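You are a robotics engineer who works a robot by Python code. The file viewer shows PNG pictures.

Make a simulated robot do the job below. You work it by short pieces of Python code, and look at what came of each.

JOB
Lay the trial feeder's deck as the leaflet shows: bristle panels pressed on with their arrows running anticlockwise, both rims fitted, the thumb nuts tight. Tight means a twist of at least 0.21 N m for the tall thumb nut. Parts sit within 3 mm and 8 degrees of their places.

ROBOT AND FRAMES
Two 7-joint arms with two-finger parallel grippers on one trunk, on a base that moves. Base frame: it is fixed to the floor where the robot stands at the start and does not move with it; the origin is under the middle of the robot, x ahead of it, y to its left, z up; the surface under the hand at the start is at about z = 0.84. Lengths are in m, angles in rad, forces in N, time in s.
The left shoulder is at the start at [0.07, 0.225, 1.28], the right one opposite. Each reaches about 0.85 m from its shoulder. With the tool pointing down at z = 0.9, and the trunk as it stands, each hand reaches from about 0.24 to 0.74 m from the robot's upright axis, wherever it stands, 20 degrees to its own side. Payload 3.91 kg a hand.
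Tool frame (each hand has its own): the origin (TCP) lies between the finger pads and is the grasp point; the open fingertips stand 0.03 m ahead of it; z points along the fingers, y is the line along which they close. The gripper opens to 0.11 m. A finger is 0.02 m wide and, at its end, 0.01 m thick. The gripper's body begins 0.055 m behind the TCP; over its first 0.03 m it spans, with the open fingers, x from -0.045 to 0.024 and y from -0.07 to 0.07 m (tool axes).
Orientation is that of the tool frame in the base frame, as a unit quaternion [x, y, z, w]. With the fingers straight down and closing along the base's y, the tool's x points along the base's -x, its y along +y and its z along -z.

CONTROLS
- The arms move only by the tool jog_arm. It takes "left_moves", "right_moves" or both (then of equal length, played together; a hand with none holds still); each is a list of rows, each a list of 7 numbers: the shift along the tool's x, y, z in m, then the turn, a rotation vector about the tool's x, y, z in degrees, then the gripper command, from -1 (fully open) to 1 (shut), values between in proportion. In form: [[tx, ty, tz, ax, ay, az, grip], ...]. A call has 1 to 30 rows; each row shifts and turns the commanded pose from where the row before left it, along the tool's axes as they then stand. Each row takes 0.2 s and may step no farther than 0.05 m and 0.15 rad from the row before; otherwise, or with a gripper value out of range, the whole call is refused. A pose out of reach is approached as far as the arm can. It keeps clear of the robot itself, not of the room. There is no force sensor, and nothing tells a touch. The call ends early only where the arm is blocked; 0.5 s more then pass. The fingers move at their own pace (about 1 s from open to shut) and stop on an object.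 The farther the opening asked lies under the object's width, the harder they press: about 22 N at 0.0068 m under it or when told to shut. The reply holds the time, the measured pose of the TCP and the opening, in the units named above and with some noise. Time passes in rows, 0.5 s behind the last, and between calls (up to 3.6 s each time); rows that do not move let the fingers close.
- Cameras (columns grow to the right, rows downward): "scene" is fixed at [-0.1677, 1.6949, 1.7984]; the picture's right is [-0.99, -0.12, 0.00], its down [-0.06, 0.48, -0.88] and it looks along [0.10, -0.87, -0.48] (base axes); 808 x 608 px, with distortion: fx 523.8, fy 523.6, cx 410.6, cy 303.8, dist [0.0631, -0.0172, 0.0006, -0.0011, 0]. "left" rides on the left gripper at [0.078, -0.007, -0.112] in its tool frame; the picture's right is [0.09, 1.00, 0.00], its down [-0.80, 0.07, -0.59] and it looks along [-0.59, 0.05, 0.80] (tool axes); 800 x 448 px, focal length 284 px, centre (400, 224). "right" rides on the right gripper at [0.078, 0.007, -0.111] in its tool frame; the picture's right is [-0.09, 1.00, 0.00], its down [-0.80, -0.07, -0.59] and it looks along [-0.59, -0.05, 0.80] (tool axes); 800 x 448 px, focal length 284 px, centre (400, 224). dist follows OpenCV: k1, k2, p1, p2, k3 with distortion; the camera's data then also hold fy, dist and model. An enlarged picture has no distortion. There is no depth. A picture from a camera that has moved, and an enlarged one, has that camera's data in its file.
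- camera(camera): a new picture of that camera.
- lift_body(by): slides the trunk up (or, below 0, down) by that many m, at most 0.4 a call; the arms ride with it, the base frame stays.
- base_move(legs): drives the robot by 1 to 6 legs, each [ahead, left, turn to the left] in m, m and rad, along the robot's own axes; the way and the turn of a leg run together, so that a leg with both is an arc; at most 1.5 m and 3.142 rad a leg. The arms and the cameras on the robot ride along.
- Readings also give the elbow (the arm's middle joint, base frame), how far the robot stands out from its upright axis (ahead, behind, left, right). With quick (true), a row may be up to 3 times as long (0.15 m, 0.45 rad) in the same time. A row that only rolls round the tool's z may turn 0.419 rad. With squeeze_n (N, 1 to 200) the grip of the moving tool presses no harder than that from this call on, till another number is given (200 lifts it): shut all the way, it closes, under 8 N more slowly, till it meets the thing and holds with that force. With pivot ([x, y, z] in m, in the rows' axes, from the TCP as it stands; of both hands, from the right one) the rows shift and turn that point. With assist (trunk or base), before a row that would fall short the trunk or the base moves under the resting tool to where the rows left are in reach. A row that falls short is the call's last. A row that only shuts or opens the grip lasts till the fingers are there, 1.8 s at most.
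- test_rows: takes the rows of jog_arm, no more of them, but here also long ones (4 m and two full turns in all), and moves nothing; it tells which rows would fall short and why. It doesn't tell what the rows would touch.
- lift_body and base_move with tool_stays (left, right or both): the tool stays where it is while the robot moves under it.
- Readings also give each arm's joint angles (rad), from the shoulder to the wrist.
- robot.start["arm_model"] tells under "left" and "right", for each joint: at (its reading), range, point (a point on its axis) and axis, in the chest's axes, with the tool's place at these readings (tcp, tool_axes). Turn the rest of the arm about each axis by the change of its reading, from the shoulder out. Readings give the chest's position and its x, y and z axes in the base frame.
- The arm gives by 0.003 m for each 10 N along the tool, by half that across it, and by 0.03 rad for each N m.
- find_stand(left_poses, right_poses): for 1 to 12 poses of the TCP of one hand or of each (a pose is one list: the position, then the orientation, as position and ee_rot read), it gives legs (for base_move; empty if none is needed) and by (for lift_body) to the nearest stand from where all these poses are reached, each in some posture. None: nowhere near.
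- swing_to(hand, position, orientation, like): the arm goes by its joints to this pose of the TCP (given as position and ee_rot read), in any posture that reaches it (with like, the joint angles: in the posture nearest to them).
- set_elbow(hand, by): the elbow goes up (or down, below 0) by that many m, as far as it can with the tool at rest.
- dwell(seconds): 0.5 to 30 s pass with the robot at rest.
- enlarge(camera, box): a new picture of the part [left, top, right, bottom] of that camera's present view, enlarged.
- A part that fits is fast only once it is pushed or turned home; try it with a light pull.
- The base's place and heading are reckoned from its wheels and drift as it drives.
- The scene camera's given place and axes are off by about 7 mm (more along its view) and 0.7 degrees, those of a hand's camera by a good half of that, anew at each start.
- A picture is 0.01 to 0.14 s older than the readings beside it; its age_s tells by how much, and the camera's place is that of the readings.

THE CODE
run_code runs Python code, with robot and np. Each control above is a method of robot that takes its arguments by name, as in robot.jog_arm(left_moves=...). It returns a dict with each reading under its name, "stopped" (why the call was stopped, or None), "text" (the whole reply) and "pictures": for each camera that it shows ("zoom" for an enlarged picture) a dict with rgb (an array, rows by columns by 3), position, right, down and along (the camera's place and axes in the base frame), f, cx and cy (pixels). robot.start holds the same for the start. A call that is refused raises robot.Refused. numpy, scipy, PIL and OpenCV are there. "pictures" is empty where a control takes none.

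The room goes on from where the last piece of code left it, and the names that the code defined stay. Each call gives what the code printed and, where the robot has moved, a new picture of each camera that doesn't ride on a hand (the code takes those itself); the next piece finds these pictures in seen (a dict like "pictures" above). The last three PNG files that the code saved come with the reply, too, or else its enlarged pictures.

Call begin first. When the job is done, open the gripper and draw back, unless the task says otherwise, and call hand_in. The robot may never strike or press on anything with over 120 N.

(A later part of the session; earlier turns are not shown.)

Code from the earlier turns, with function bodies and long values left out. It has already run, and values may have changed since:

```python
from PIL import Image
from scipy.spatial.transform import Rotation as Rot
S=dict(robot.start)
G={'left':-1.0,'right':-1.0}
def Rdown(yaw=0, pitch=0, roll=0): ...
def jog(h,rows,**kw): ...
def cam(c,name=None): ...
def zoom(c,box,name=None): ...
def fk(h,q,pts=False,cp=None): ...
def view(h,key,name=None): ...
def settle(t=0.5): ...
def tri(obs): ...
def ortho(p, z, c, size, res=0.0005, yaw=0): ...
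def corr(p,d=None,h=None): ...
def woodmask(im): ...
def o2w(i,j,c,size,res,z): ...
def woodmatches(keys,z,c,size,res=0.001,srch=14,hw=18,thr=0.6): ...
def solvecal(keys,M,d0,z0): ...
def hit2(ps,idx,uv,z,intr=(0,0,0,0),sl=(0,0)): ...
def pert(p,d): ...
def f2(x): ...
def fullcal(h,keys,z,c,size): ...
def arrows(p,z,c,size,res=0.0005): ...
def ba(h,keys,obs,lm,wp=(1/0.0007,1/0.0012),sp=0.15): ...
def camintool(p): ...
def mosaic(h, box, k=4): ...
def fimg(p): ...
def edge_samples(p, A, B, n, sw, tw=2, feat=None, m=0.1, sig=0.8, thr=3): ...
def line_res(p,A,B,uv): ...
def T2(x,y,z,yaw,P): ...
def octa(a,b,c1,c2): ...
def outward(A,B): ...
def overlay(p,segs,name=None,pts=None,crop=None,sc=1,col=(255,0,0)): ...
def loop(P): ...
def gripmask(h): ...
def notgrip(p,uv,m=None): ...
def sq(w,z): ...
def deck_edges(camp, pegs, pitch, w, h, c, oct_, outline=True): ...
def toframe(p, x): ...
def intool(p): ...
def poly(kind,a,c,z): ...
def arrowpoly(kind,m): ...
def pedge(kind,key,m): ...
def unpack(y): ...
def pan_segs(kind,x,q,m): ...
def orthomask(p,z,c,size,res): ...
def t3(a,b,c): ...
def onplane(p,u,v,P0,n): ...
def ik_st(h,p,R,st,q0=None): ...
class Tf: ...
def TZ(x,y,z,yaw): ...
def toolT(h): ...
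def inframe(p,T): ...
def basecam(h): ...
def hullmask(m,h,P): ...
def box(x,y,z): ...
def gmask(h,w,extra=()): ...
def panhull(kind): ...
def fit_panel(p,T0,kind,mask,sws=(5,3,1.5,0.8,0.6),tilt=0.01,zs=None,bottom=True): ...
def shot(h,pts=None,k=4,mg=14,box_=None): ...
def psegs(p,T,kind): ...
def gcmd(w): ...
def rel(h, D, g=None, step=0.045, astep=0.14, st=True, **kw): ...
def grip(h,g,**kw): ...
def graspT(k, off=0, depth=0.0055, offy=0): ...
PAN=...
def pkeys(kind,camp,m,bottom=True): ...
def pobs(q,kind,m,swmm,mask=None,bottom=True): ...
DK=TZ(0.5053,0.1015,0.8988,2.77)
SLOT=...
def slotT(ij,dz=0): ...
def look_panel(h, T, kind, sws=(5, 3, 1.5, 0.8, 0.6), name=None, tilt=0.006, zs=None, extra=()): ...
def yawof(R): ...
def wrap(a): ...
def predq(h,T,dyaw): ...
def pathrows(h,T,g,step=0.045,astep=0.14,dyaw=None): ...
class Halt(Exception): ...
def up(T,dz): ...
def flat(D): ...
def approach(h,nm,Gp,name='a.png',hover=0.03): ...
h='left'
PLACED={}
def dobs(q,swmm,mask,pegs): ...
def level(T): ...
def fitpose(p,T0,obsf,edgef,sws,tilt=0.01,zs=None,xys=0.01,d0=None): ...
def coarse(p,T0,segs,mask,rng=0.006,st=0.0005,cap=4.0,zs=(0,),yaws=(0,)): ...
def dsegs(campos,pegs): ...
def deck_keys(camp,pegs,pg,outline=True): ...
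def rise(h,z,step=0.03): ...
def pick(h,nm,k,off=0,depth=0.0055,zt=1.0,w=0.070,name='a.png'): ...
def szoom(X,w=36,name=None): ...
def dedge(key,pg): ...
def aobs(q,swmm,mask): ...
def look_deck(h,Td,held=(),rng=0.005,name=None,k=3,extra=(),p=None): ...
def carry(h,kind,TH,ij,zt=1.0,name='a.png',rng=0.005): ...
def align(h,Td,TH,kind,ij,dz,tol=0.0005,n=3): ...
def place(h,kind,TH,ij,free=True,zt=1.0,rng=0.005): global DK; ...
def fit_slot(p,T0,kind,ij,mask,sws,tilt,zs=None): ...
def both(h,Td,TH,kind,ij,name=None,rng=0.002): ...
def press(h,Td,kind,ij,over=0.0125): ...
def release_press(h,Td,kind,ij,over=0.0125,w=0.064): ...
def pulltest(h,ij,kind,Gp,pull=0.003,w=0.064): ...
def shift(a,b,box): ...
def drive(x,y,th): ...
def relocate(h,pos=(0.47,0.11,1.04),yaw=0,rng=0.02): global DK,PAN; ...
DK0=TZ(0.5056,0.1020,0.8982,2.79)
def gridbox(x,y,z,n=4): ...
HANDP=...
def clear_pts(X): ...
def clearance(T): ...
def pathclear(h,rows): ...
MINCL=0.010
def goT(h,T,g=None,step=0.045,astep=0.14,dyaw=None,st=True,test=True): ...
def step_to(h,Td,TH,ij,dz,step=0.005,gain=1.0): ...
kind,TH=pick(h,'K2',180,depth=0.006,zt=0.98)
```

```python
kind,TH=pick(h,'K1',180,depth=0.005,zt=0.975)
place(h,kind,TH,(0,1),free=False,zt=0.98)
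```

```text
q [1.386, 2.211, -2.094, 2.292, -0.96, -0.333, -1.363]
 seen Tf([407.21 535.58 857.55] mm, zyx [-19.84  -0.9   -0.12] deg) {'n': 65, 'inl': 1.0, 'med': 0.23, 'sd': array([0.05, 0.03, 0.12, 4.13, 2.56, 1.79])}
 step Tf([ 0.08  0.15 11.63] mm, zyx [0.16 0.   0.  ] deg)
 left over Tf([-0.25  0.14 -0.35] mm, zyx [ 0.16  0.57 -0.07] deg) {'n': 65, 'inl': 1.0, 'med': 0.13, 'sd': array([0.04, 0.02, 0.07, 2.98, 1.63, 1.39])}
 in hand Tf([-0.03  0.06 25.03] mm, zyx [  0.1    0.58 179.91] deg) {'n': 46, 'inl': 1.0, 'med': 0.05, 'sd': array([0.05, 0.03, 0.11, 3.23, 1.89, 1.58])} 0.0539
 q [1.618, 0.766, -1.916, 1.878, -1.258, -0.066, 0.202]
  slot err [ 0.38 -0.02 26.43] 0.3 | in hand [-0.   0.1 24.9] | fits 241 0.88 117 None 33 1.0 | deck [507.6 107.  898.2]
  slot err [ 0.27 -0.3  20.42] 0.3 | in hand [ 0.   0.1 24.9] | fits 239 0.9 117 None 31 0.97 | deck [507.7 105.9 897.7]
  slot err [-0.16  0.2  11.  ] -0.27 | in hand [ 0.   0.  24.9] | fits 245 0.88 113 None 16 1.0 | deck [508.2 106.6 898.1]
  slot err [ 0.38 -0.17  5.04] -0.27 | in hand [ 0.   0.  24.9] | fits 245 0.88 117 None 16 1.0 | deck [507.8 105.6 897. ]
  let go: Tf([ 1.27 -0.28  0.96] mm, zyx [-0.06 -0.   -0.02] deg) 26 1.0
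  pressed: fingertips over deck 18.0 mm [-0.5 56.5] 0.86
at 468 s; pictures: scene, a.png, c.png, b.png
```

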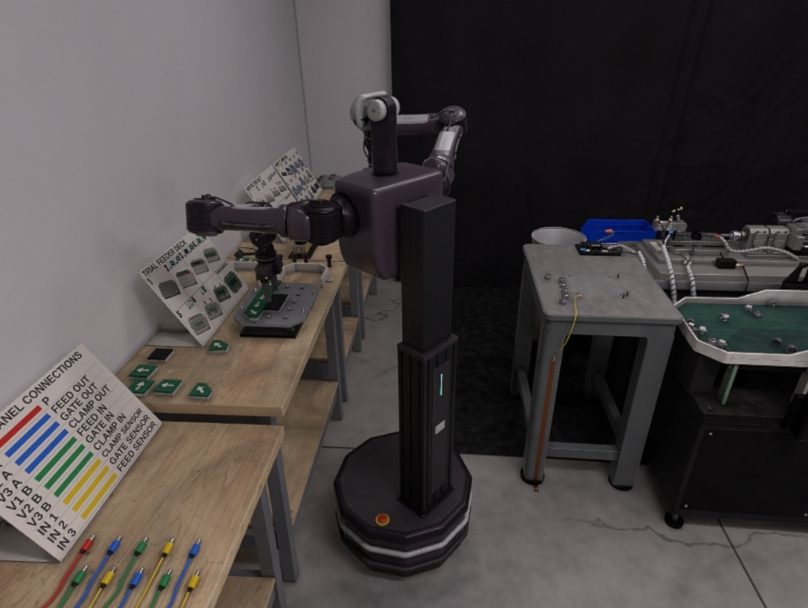

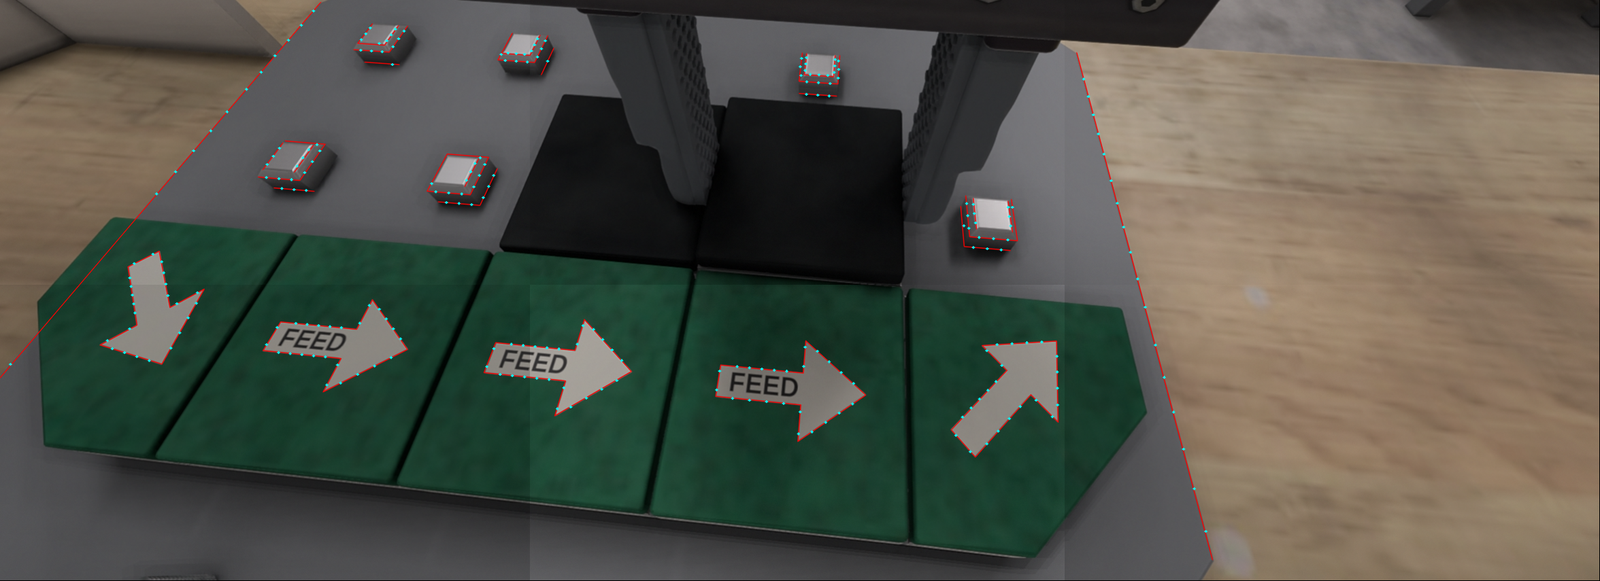

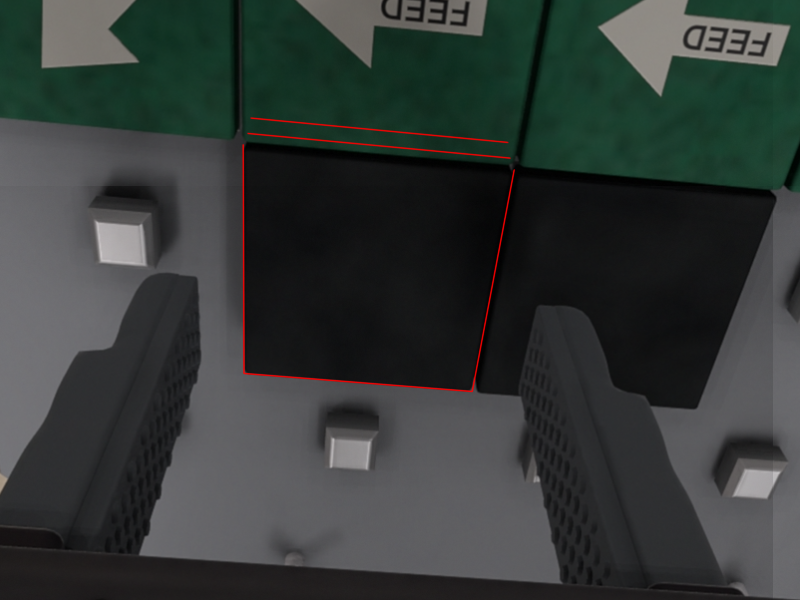

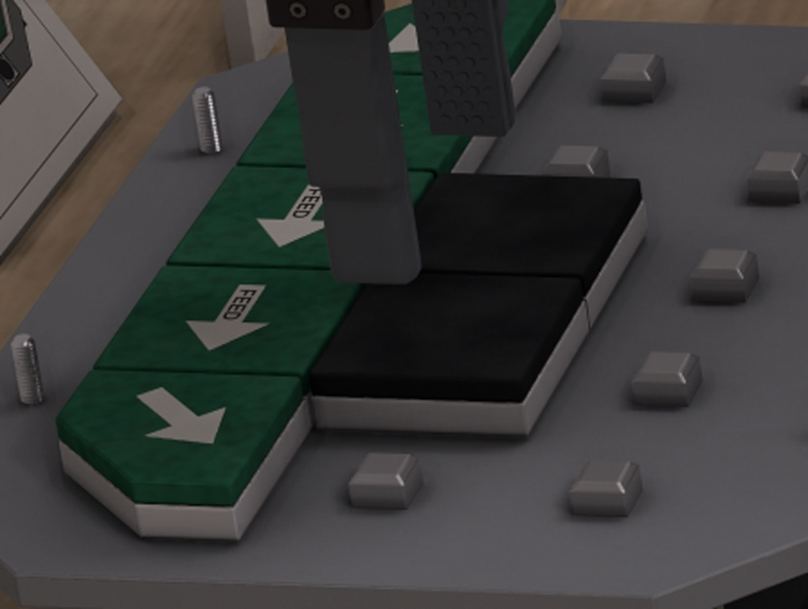

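```python
def pickfar(h,nm,k,off=0,depth=0.005,zt=0.975,w=0.068,via=(0.58,0.47)):
    Tg=PAN[nm][1]*graspT(k,off,depth);rise(h,zt);goT(h,Tf([*via,zt],Tg.R),g=gcmd(w))
    kind,TH=pick(h,nm,k,off,depth,zt,w)
    rise(h,0.95);goT(h,Tf([*via,zt],Tg.R));return kind,TH
kind,TH=pickfar(h,'S4',180)
place(h,kind,TH,(0,-2),zt=0.98)
```

```text
q [1.454, 1.517, -1.92, 1.33, -1.112, 0.101, -1.094]
 seen Tf([679.6  558.35 858.52] mm, zyx [ 1.17 -1.05  0.  ] deg) {'n': 89, 'inl': 1.0, 'med': 0.24, 'sd': array([0.06, 0.02, 0.13, 3.99, 3.3 , 1.43])}
 step Tf([ 0.4   0.48 10.91] mm, zyx [-0.28  0.    0.  ] deg)
 left over Tf([-0.75 -0.54 -0.07] mm, zyx [-0.25  0.98  0.13] deg) {'n': 89, 'inl': 1.0, 'med': 0.24, 'sd': array([0.04, 0.02, 0.08, 2.64, 1.83, 1.2 ])}
 in hand Tf([-0.09  0.07 25.68] mm, zyx [   0.04    0.88 -179.94] deg) {'n': 72, 'inl': 0.97, 'med': 0.23, 'sd': array([0.05, 0.02, 0.11, 3.05, 2.23, 1.43])} 0.054
 q [1.609, 0.206, -1.946, 1.257, -1.222, 0.15, 0.175]
  slot err [ 0.52  0.58 26.84] 0.31 | in hand [ 0.   0.  25.5] | fits 206 0.85 94 None 59 0.98 | deck [506.5 105.3 897.8]
  slot err [ 1.1   0.27 20.49] 0.31 | in hand [ 0.1  0.  25.4] | fits 201 0.87 94 None 58 0.98 | deck [507.1 106.1 897.8]
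  slot err [-0.19 -0.3  19.88] 0.32 | in hand [ 0.1  0.  25.3] | fits 200 0.84 94 None 59 0.98 | deck [508.5 106.  898.7]
  slot err [-0.26 -0.59 10.82] -0.12 | in hand [-0.1  0.  25.5] | fits 207 0.85 91 None 45 1.0 | deck [507.9 106.6 897.6]
  slot err [0.31 0.29 2.74] -0.14 | in hand [-0.   0.  25.4] | fits 196 0.82 86 None 43 1.0 | deck [507.1 106.2 898.1]
  let go: Tf([0.05 0.38 0.6 ] mm, zyx [ 0.01 -1.37  0.06] deg) 57 1.0
  pressed: fingertips over deck 17.8 mm [   0.2 -111.9] 0.8
at 507 s; pictures: scene, a.png, c.png, b.png
```

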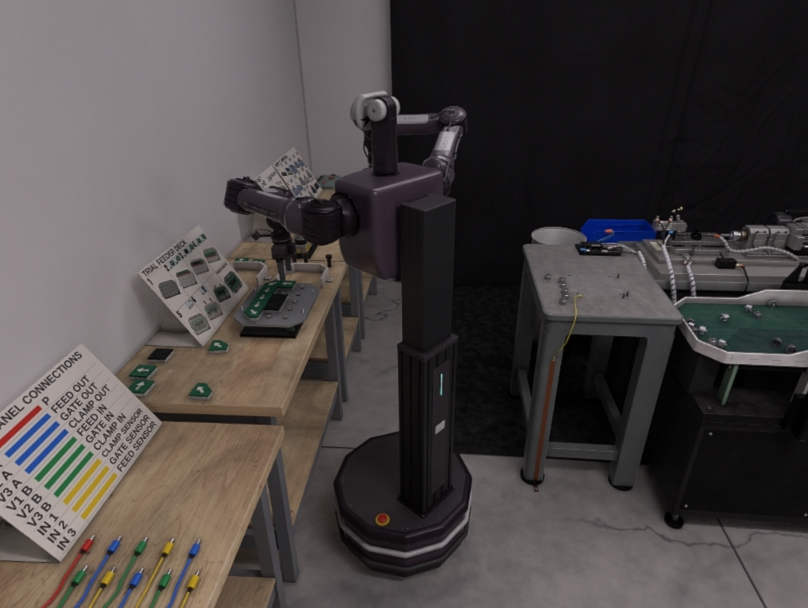

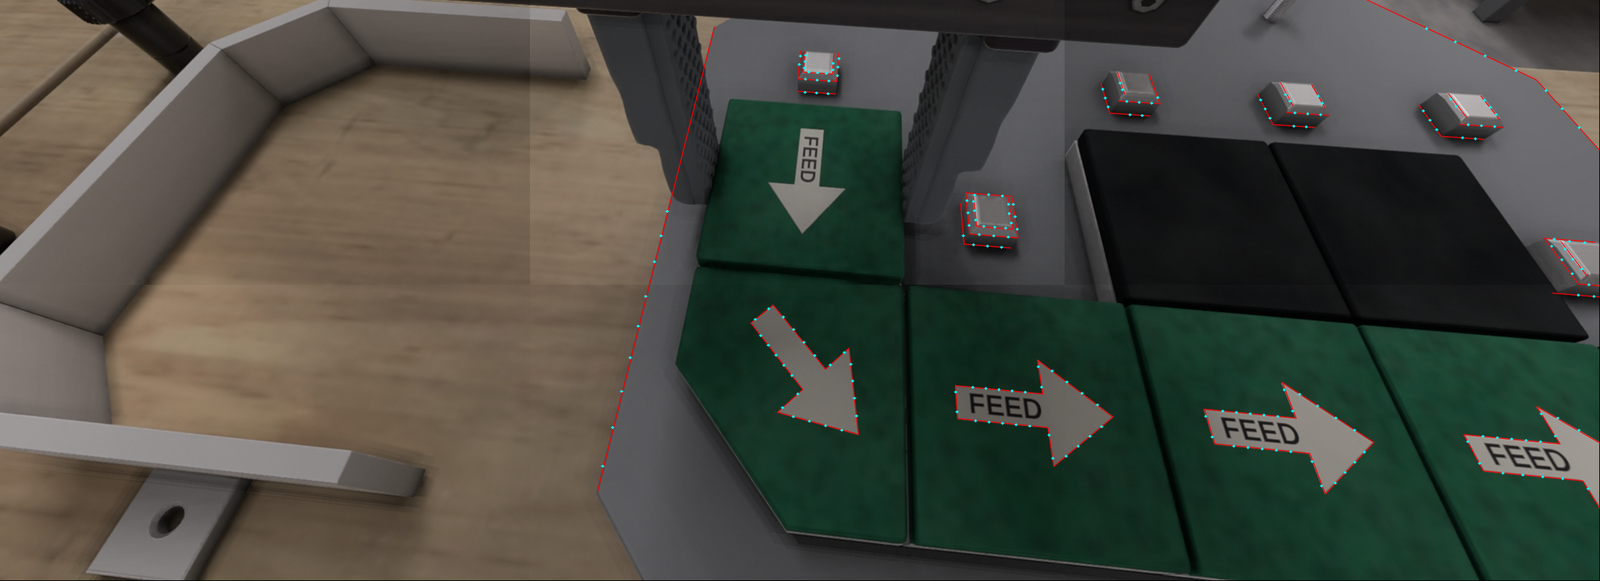

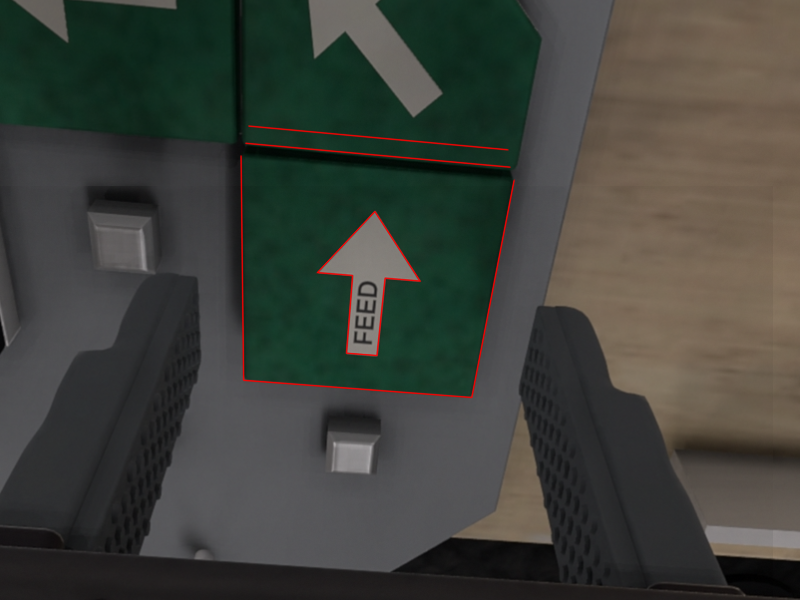

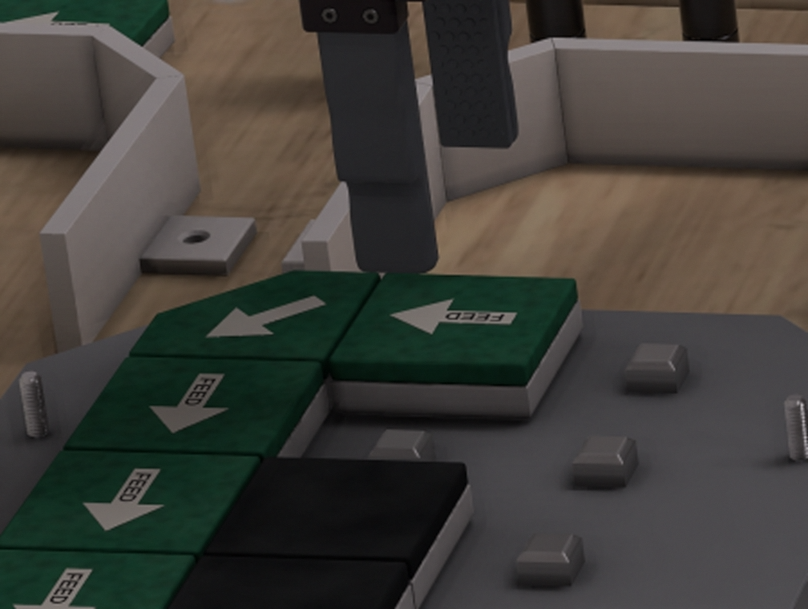

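```python
kind,TH=pickfar(h,'S5',0,off=0.005,depth=0.0052,w=0.064)
place(h,kind,TH,(0,2),free=False,zt=0.98)
```

```text
q [1.388, 0.963, -2.023, 0.585, -1.11, 0.426, 1.95]
 seen Tf([790.13 496.34 858.08] mm, zyx [0.24 0.36 0.15] deg) {'n': 89, 'inl': 0.89, 'med': 0.32, 'sd': array([0.06, 0.02, 0.18, 4.15, 3.25, 1.54])}
 step Tf([-0.26  0.27 10.95] mm, zyx [0.08 0.   0.  ] deg)
 left over Tf([-1.27  0.15  2.11] mm, zyx [ 0.07  0.67 -0.1 ] deg) {'n': 89, 'inl': 1.0, 'med': 0.23, 'sd': array([0.05, 0.02, 0.11, 3.09, 2.06, 1.42])}
 in hand Tf([ 5.06  0.06 24.96] mm, zyx [ 179.7    -0.42 -179.85] deg) {'n': 71, 'inl': 1.0, 'med': 0.15, 'sd': array([0.05, 0.02, 0.12, 3.34, 2.12, 1.6 ])} 0.0541
 q [1.562, 0.96, -1.883, 2.016, -1.281, -0.143, 0.127]
  slot err [-1.16  0.18 25.46] -0.16 | in hand [ 5.3  0.  24.7] | fits 234 0.83 130 None 54 1.0 | deck [507.4 105.3 898.2]
  slot err [-0.39  0.38 20.4 ] -0.16 | in hand [ 5.3  0.  24.6] | fits 233 0.82 123 None 53 0.98 | deck [508.  105.5 898.7]
  slot err [ 0.61  0.14 10.03] -0.13 | in hand [ 5.3  0.  24.7] | fits 216 0.89 118 None 41 1.0 | deck [506.9 107.  898.4]
  slot err [-0.15  0.08 10.47] -0.12 | in hand [ 5.3  0.  24.6] | fits 219 0.87 118 None 41 1.0 | deck [508.  105.7 898.5]
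  slot err [-0.47  0.03  6.39] -0.11 | in hand [ 5.3  0.  24.6] | fits 221 0.87 118 None 41 0.98 | deck [507.7 106.8 898. ]
  let go: Tf([-0.29 -0.05  0.29] mm, zyx [-0.3   1.08 -0.09] deg) 50 1.0
  pressed: fingertips over deck 17.5 mm [  0.  111.5] 0.86
at 554 s; pictures: scene, a.png, c.png, b.png
```

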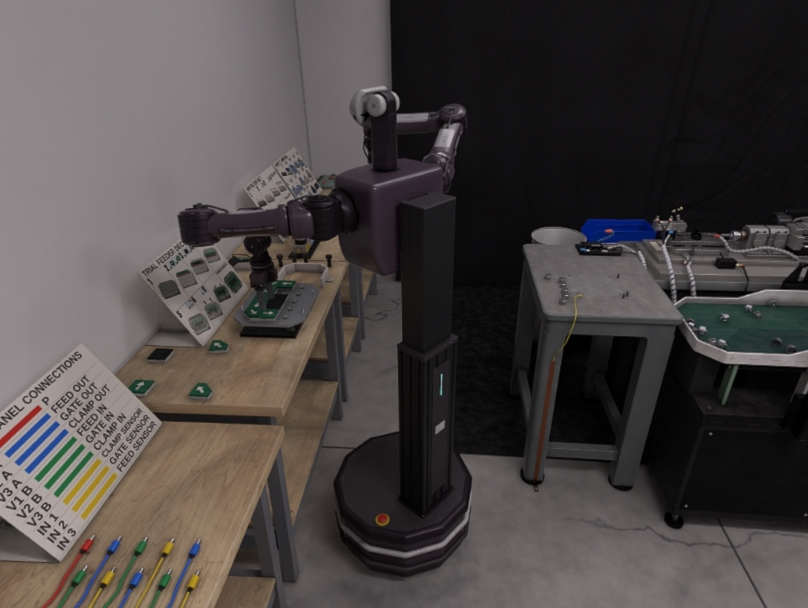

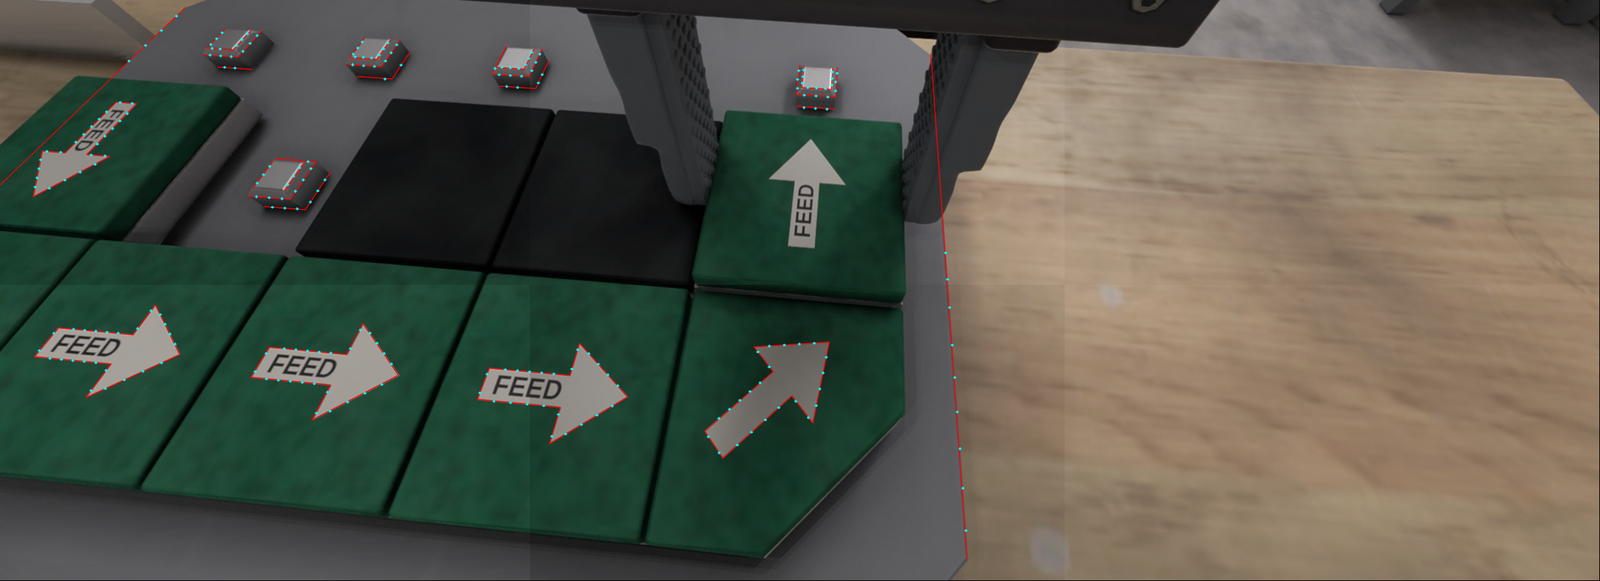

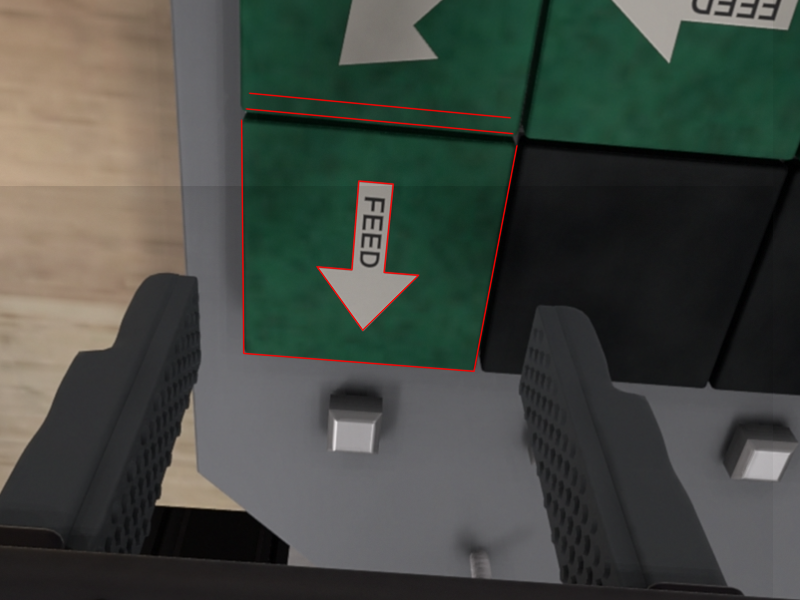

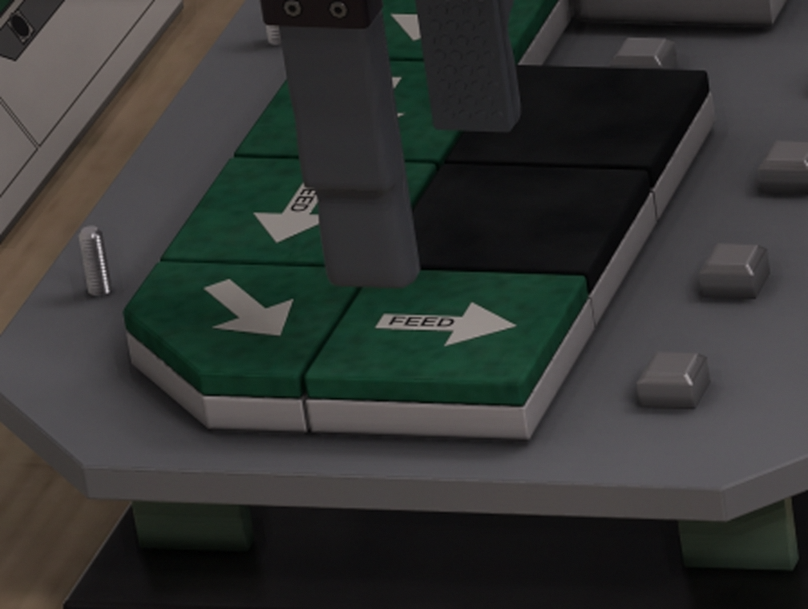

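```python
T=PAN['K3'][1]*graspT(-90,-0.012,0.005)
for dz in(0,0.04,0.09): print({k:round(v*1000) for k,v in clearance(up(T,dz)).items()})
q,e=predq(h,T,0);print(q,fk(h,q,True)[2])
Tg=T;rise(h,0.975);goT(h,Tf([0.58,0.47,0.975],Tg.R),g=gcmd(0.066));goT(h,Tf([0.72,0.44,0.95],Tg.R));goT(h,up(T,0.05),step=0.02)
z=zoom('scene',[110,200,300,380],'b.png');cam(h,'a.png')
```

```text
{'leaflet': 23, 'valve leaflet': 101, 'wall': 19, 'filter': 757}
{'leaflet': 30, 'valve leaflet': 101, 'wall': 19, 'filter': 757}
{'leaflet': 32, 'valve leaflet': 105, 'wall': 19, 'filter': 757}
[ 1.3316  0.7663 -2.1451  0.5228 -0.9895  0.5186  0.6365] [[0.1826 0.3482 1.3279]
 [0.223  0.4053 1.3282]
 [0.3105 0.42   1.3133]
 [0.515  0.4394 1.2652]
 [0.7662 0.3883 1.1391]
 [0.7866 0.4194 1.0739]
 [0.7866 0.4194 1.0189]]
at 562 s; pictures: scene, b.png, a.png
```

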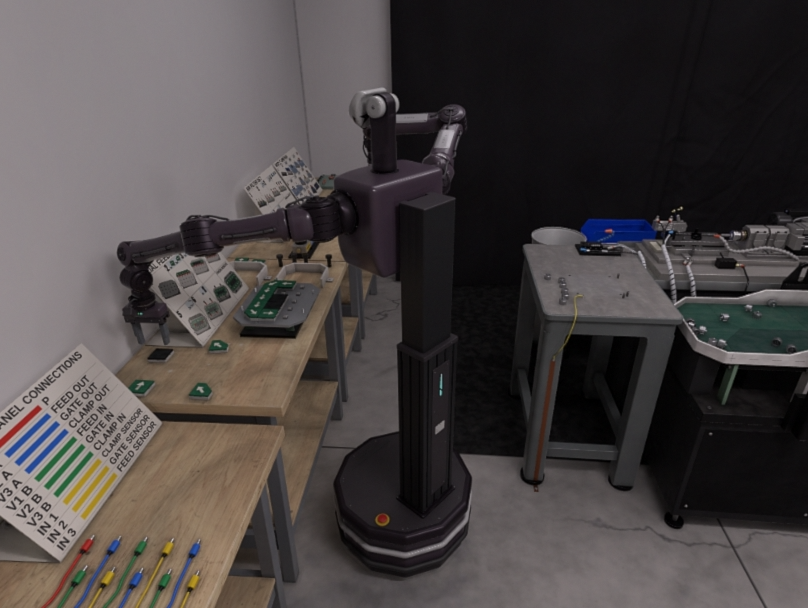

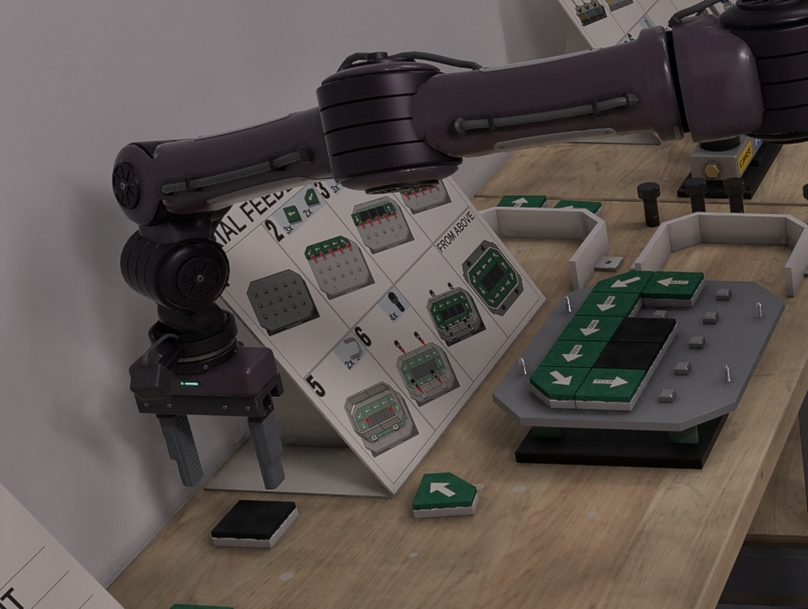

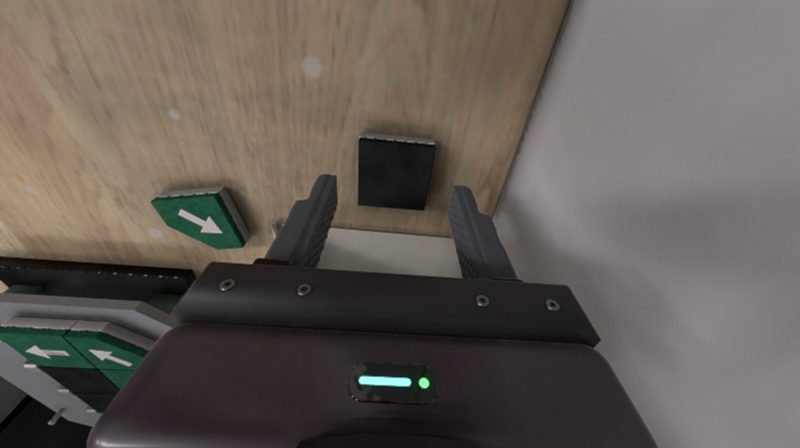

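```python
kind,TH=pick(h,'K3',-90,-0.012,0.0052,zt=0.93,w=0.066)
rise(h,0.94);goT(h,Tf([0.72,0.45,0.95],toolT(h).R));goT(h,Tf([0.58,0.47,0.975],toolT(h).R))
place(h,kind,TH,(0,-1),free=False,zt=0.98)
```

```text
q [1.401, 0.929, -1.906, 0.742, -1.162, 0.271, 0.557]
 seen Tf([787.29 406.78 858.22] mm, zyx [ 3.03 -0.13  0.96] deg) {'n': 65, 'inl': 0.82, 'med': 0.19, 'sd': array([0.03, 0.06, 0.13, 2.38, 3.92, 1.91])}
 step Tf([-0.21 -0.68 10.61] mm, zyx [0.13 0.   0.  ] deg)
 left over Tf([-0.58 -0.54  0.31] mm, zyx [ 0.12  0.8  -0.  ] deg) {'n': 65, 'inl': 0.85, 'med': 0.16, 'sd': array([0.02, 0.06, 0.09, 1.62, 2.92, 1.61])}
 in hand Tf([-11.77  -0.01  25.13] mm, zyx [  90.26    0.11 -179.2 ] deg) {'n': 50, 'inl': 1.0, 'med': 0.19, 'sd': array([0.09, 0.14, 0.24, 3.33, 4.54, 3.16])} 0.0541
 q [1.607, 0.429, -1.922, 1.534, -1.232, 0.049, 1.785]
  slot err [ 0.45 -0.89 24.84] 0.26 | in hand [-11.5   0.   24.8] | fits 139 0.91 55 None 34 1.0 | deck [508.2 106.2 897.9]
  slot err [ 0.44 -0.31 21.15] 0.25 | in hand [-11.5   0.   24.7] | fits 136 0.9 51 None 30 1.0 | deck [507.3 106.3 898.5]
  slot err [-0.35 -0.57 10.52] -0.16 | in hand [-11.5  -0.   24.7] | fits 121 0.9 41 None 4 1.0 | deck [507.4 106.4 897.1]
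  slot err [-0.16  0.07  5.51] -0.17 | in hand [-11.5  -0.   24.7] | fits 116 0.85 40 None 4 1.0 | deck [507.3 106.2 897.9]
  let go: Tf([-0.1  0.   1. ] mm, zyx [-0.28  0.   -0.  ] deg) 13 1.0
  pressed: fingertips over deck 18.0 mm [  0.6 -55.4] 0.93
at 597 s; pictures: scene, a.png, c.png, b.png
```

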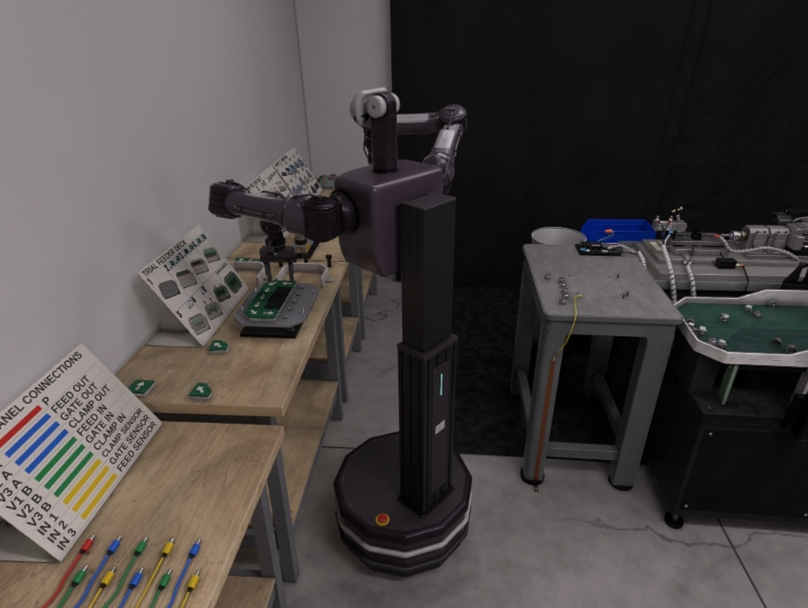

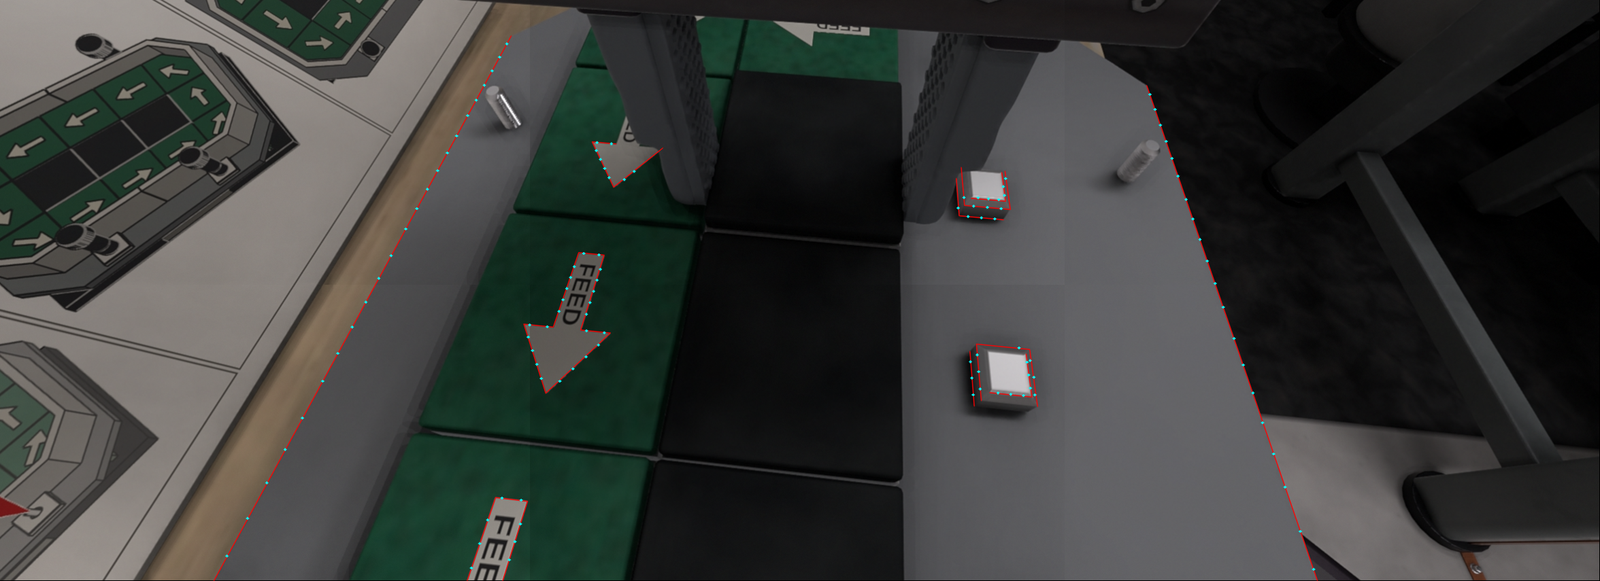

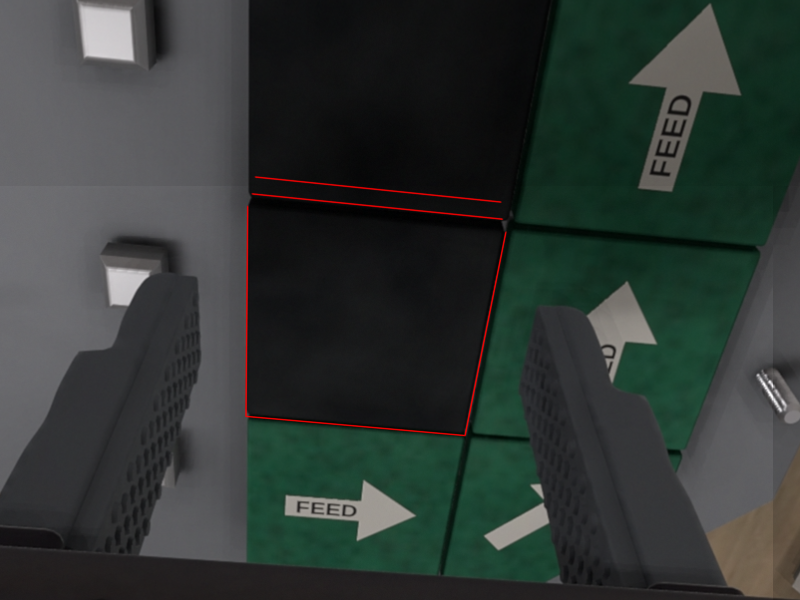

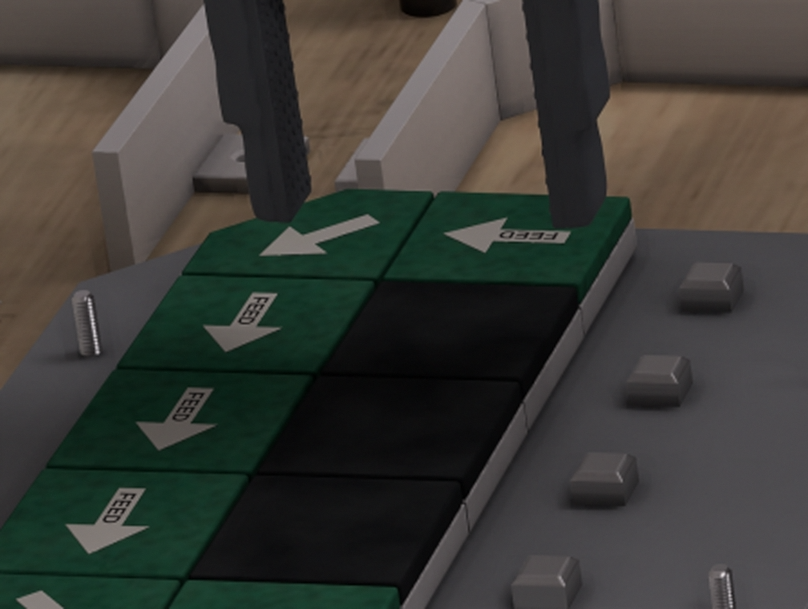

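```python
HANDP=np.vstack([gridbox((-0.045,0.027),(-0.07,0.07),(-0.055,-0.085)),gridbox((-0.045,0.04),(-0.06,0.06),(-0.085,-0.15)),gridbox((0.06,0.12),(-0.03,0.03),(-0.095,-0.15)),gridbox((-0.011,0.011),(-0.044,0.044),(0.03,0.005)),gridbox((-0.013,0.013),(-0.052,0.052),(0.005,-0.055)),
   np.array([[0.055*np.cos(a),0.055*np.sin(a),z] for a in np.linspace(0,6.28,13) for z in(-0.15,-0.2,-0.25)])])
print(clearance(PAN['C4'][1]*graspT(-90,-0.014)))
kind,TH=pick(h,'C4',-90,-0.014,0.006,zt=0.98,w=0.066)
place(h,kind,TH,(-1,2),zt=0.98)
```

```text
{'leaflet': np.float64(0.02368890072776344), 'valve leaflet': np.float64(0.2099106816973694), 'wall': np.float64(0.1762360725107671), 'filter': np.float64(0.6797850788019419)}
 q [1.592, 1.223, -2.068, 1.674, -1.091, -0.047, 1.283]
 seen Tf([629.22 334.47 857.19] mm, zyx [14.43 -0.77  0.34] deg) {'n': 85, 'inl': 0.95, 'med': 0.3, 'sd': array([0.04, 0.09, 0.19, 2.88, 4.3 , 1.79])}
 step Tf([-0.16 -0.22 10.94] mm, zyx [-0.37  0.    0.  ] deg)
 left over Tf([ 0.46 -0.56 -0.57] mm, zyx [ 0.14  0.34 -0.98] deg) {'n': 85, 'inl': 1.0, 'med': 0.36, 'sd': array([0.03, 0.09, 0.15, 2.82, 3.47, 1.82])}
 in hand Tf([-14.35   0.08  24.07] mm, zyx [  89.35    1.11 -179.87] deg) {'n': 72, 'inl': 1.0, 'med': 0.14, 'sd': array([0.03, 0.07, 0.12, 2.15, 2.99, 1.58])} 0.0541
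 q [1.607, 0.932, -1.939, 2.124, -1.262, -0.155, 0.246]
  slot err [-0.28  2.05 25.74] -0.33 | in hand [-14.1   0.1  23.8] | fits 213 0.85 92 None 59 0.97 | deck [507.1 106.2 898.2]
  slot err [-0.22 -0.09 20.76] -0.35 | in hand [-14.1   0.1  23.7] | fits 200 0.86 87 None 59 0.98 | deck [506.8 106.7 898. ]
  slot err [-0.07 -0.51 20.17] 0.16 | in hand [-14.1   0.1  23.7] | fits 200 0.87 87 None 59 0.98 | deck [507.4 107.1 897.8]
  slot err [ 0.89  0.12 20.6 ] 0.14 | in hand [-14.    0.1  23.7] | fits 203 0.87 87 None 59 0.98 | deck [507.5 107.7 898.8]
  slot err [0.49 0.52 9.64] 0.18 | in hand [-14.4   0.1  24. ] | fits 170 0.78 73 None 46 1.0 | deck [508.4 106.3 899.1]
  slot err [ 0.23 -0.42  1.91] 0.17 | in hand [-14.4   0.1  24. ] | fits 146 0.79 63 None 46 1.0 | deck [507.4 105.9 898.6]
  let go: Tf([ 0.06 -0.09  0.03] mm, zyx [ 0.5  -0.44  0.9 ] deg) 59 1.0
  pressed: fingertips over deck 17.3 mm [-56. 112.] 0.88
at 635 s; pictures: scene, a.png, c.png, b.png
```

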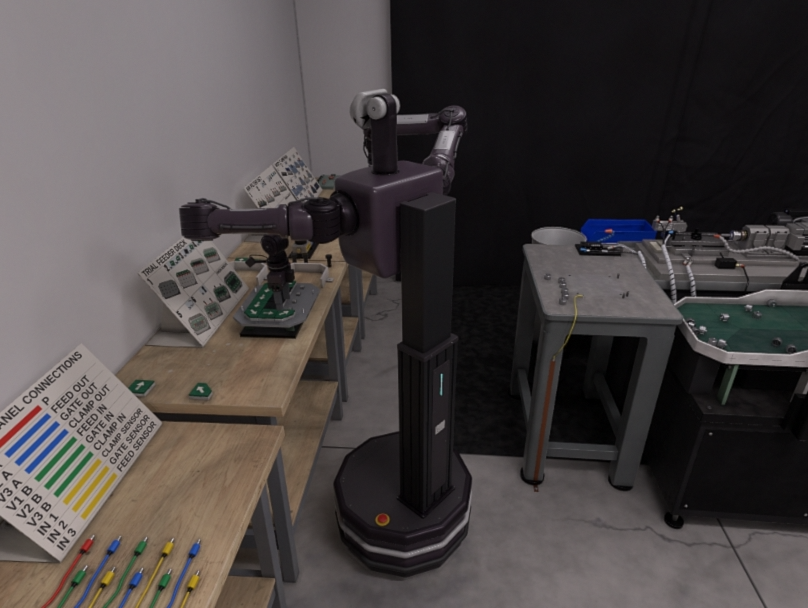

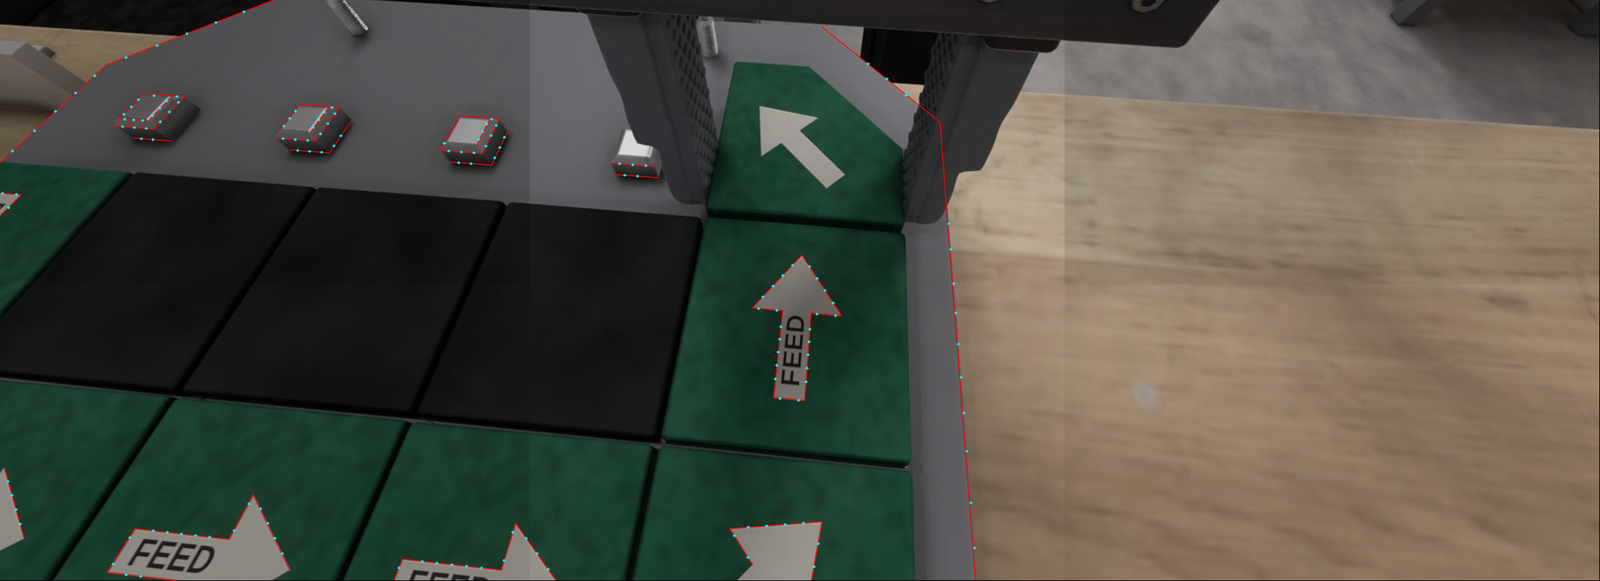

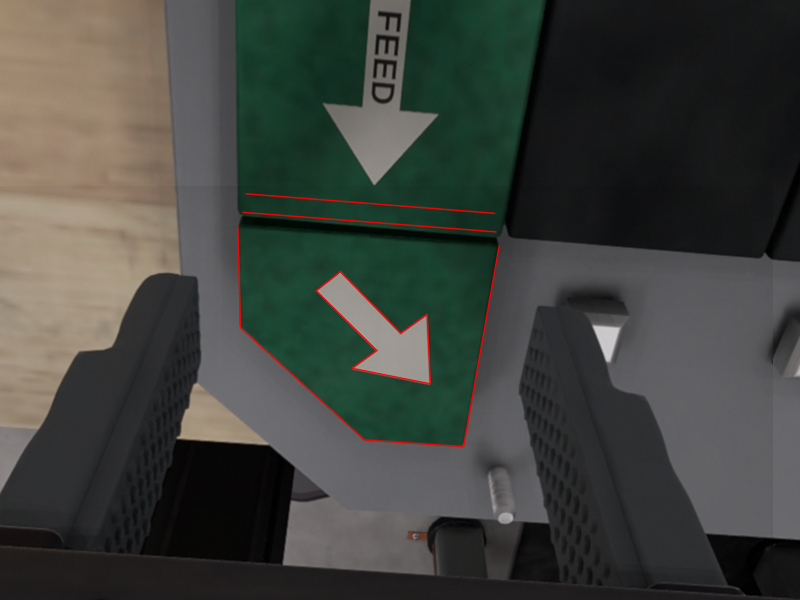

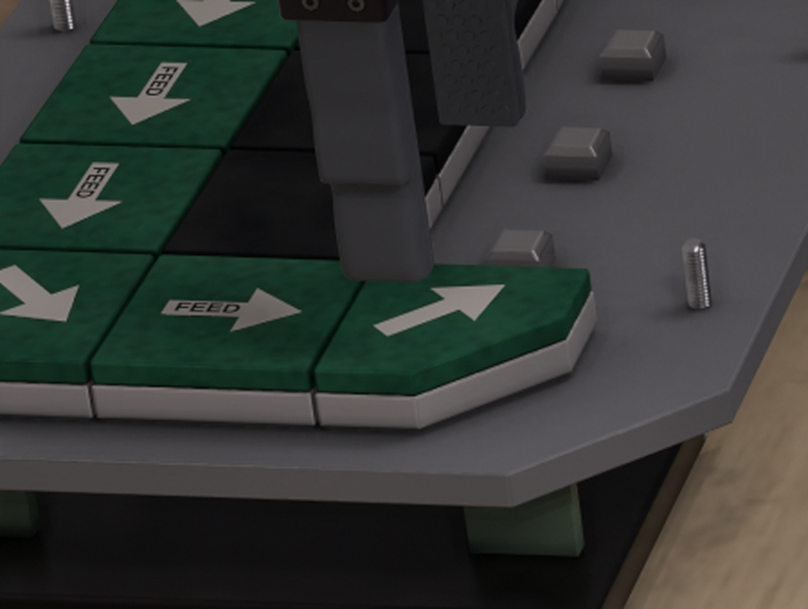

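```python
kind,TH=pick(h,'C2',180,-0.014,0.006,zt=0.975,w=0.068)
place(h,kind,TH,(-1,-2),zt=0.98)
Image.open('b.png').save('d.png')
T=PAN['S6'][1]*graspT(180,-0.008,0.005)
for dz in(0,0.04,0.09): print({k:round(v*1000) for k,v in clearance(up(T,dz)).items()})
q,e=predq(h,T,0);print(q,fk(h,q,True)[2])
```

```text
q [1.525, 1.798, -2.019, 1.705, -1.079, -0.054, -1.052]
 seen Tf([571.29 562.53 857.82] mm, zyx [ 0.74 -0.77  0.55] deg) {'n': 85, 'inl': 0.98, 'med': 0.23, 'sd': array([0.07, 0.02, 0.13, 4.5 , 2.58, 1.53])}
 step Tf([ 0.61  0.7  10.6 ] mm, zyx [-0.06  0.    0.  ] deg)
 left over Tf([-0.61  0.15  0.27] mm, zyx [-0.03  0.89  0.66] deg) {'n': 85, 'inl': 0.98, 'med': 0.24, 'sd': array([0.05, 0.02, 0.08, 2.97, 2.13, 1.25])}
 in hand Tf([-14.67   0.12  24.6 ] mm, zyx [   0.01    1.06 -179.2 ] deg) {'n': 70, 'inl': 0.93, 'med': 0.28, 'sd': array([0.08, 0.03, 0.13, 3.22, 2.78, 1.87])} 0.0539
 q [1.621, 0.188, -1.936, 1.368, -1.227, 0.119, 0.295]
  slot err [ 1.07  0.77 26.45] 0.41 | in hand [-14.6   0.1  24.5] | fits 135 0.84 55 None 59 0.93 | deck [507.6 106.3 899.2]
  slot err [-0.04  0.37 19.39] -0.02 | in hand [-14.6   0.1  24.5] | fits 145 0.83 54 None 59 0.97 | deck [507.6 105.6 897.5]
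  slot err [ 0.16  0.21 10.34] -0.0 | in hand [-14.8   0.1  24.7] | fits 120 0.78 49 None 46 1.0 | deck [506.7 105.8 898.4]
  slot err [-0.21  0.02  2.46] -0.0 | in hand [-14.7   0.1  24.6] | fits 111 0.78 44 None 46 1.0 | deck [505.9 104.8 898.1]
  let go: Tf([0.42 0.36 0.27] mm, zyx [ 0.08 -1.14  0.5 ] deg) 55 1.0
  pressed: fingertips over deck 17.6 mm [ -55.6 -112.4] 0.84
{'leaflet': 100, 'valve leaflet': 33, 'wall': 41, 'filter': 828}
{'leaflet': 100, 'valve leaflet': 33, 'wall': 41, 'filter': 828}
{'leaflet': 102, 'valve leaflet': 34, 'wall': 41, 'filter': 829}
[ 1.2769  1.0963 -1.9888  0.6547 -1.0126  0.4325 -2.7887] [[0.1831 0.3469 1.3208]
 [0.2235 0.4041 1.3212]
 [0.3019 0.4469 1.3098]
 [0.4908 0.5322 1.2708]
 [0.7459 0.532  1.1421]
 [0.7559 0.5617 1.0739]
 [0.7559 0.5617 1.0189]]
at 668 s; pictures: scene, c.png, b.png, d.png
```

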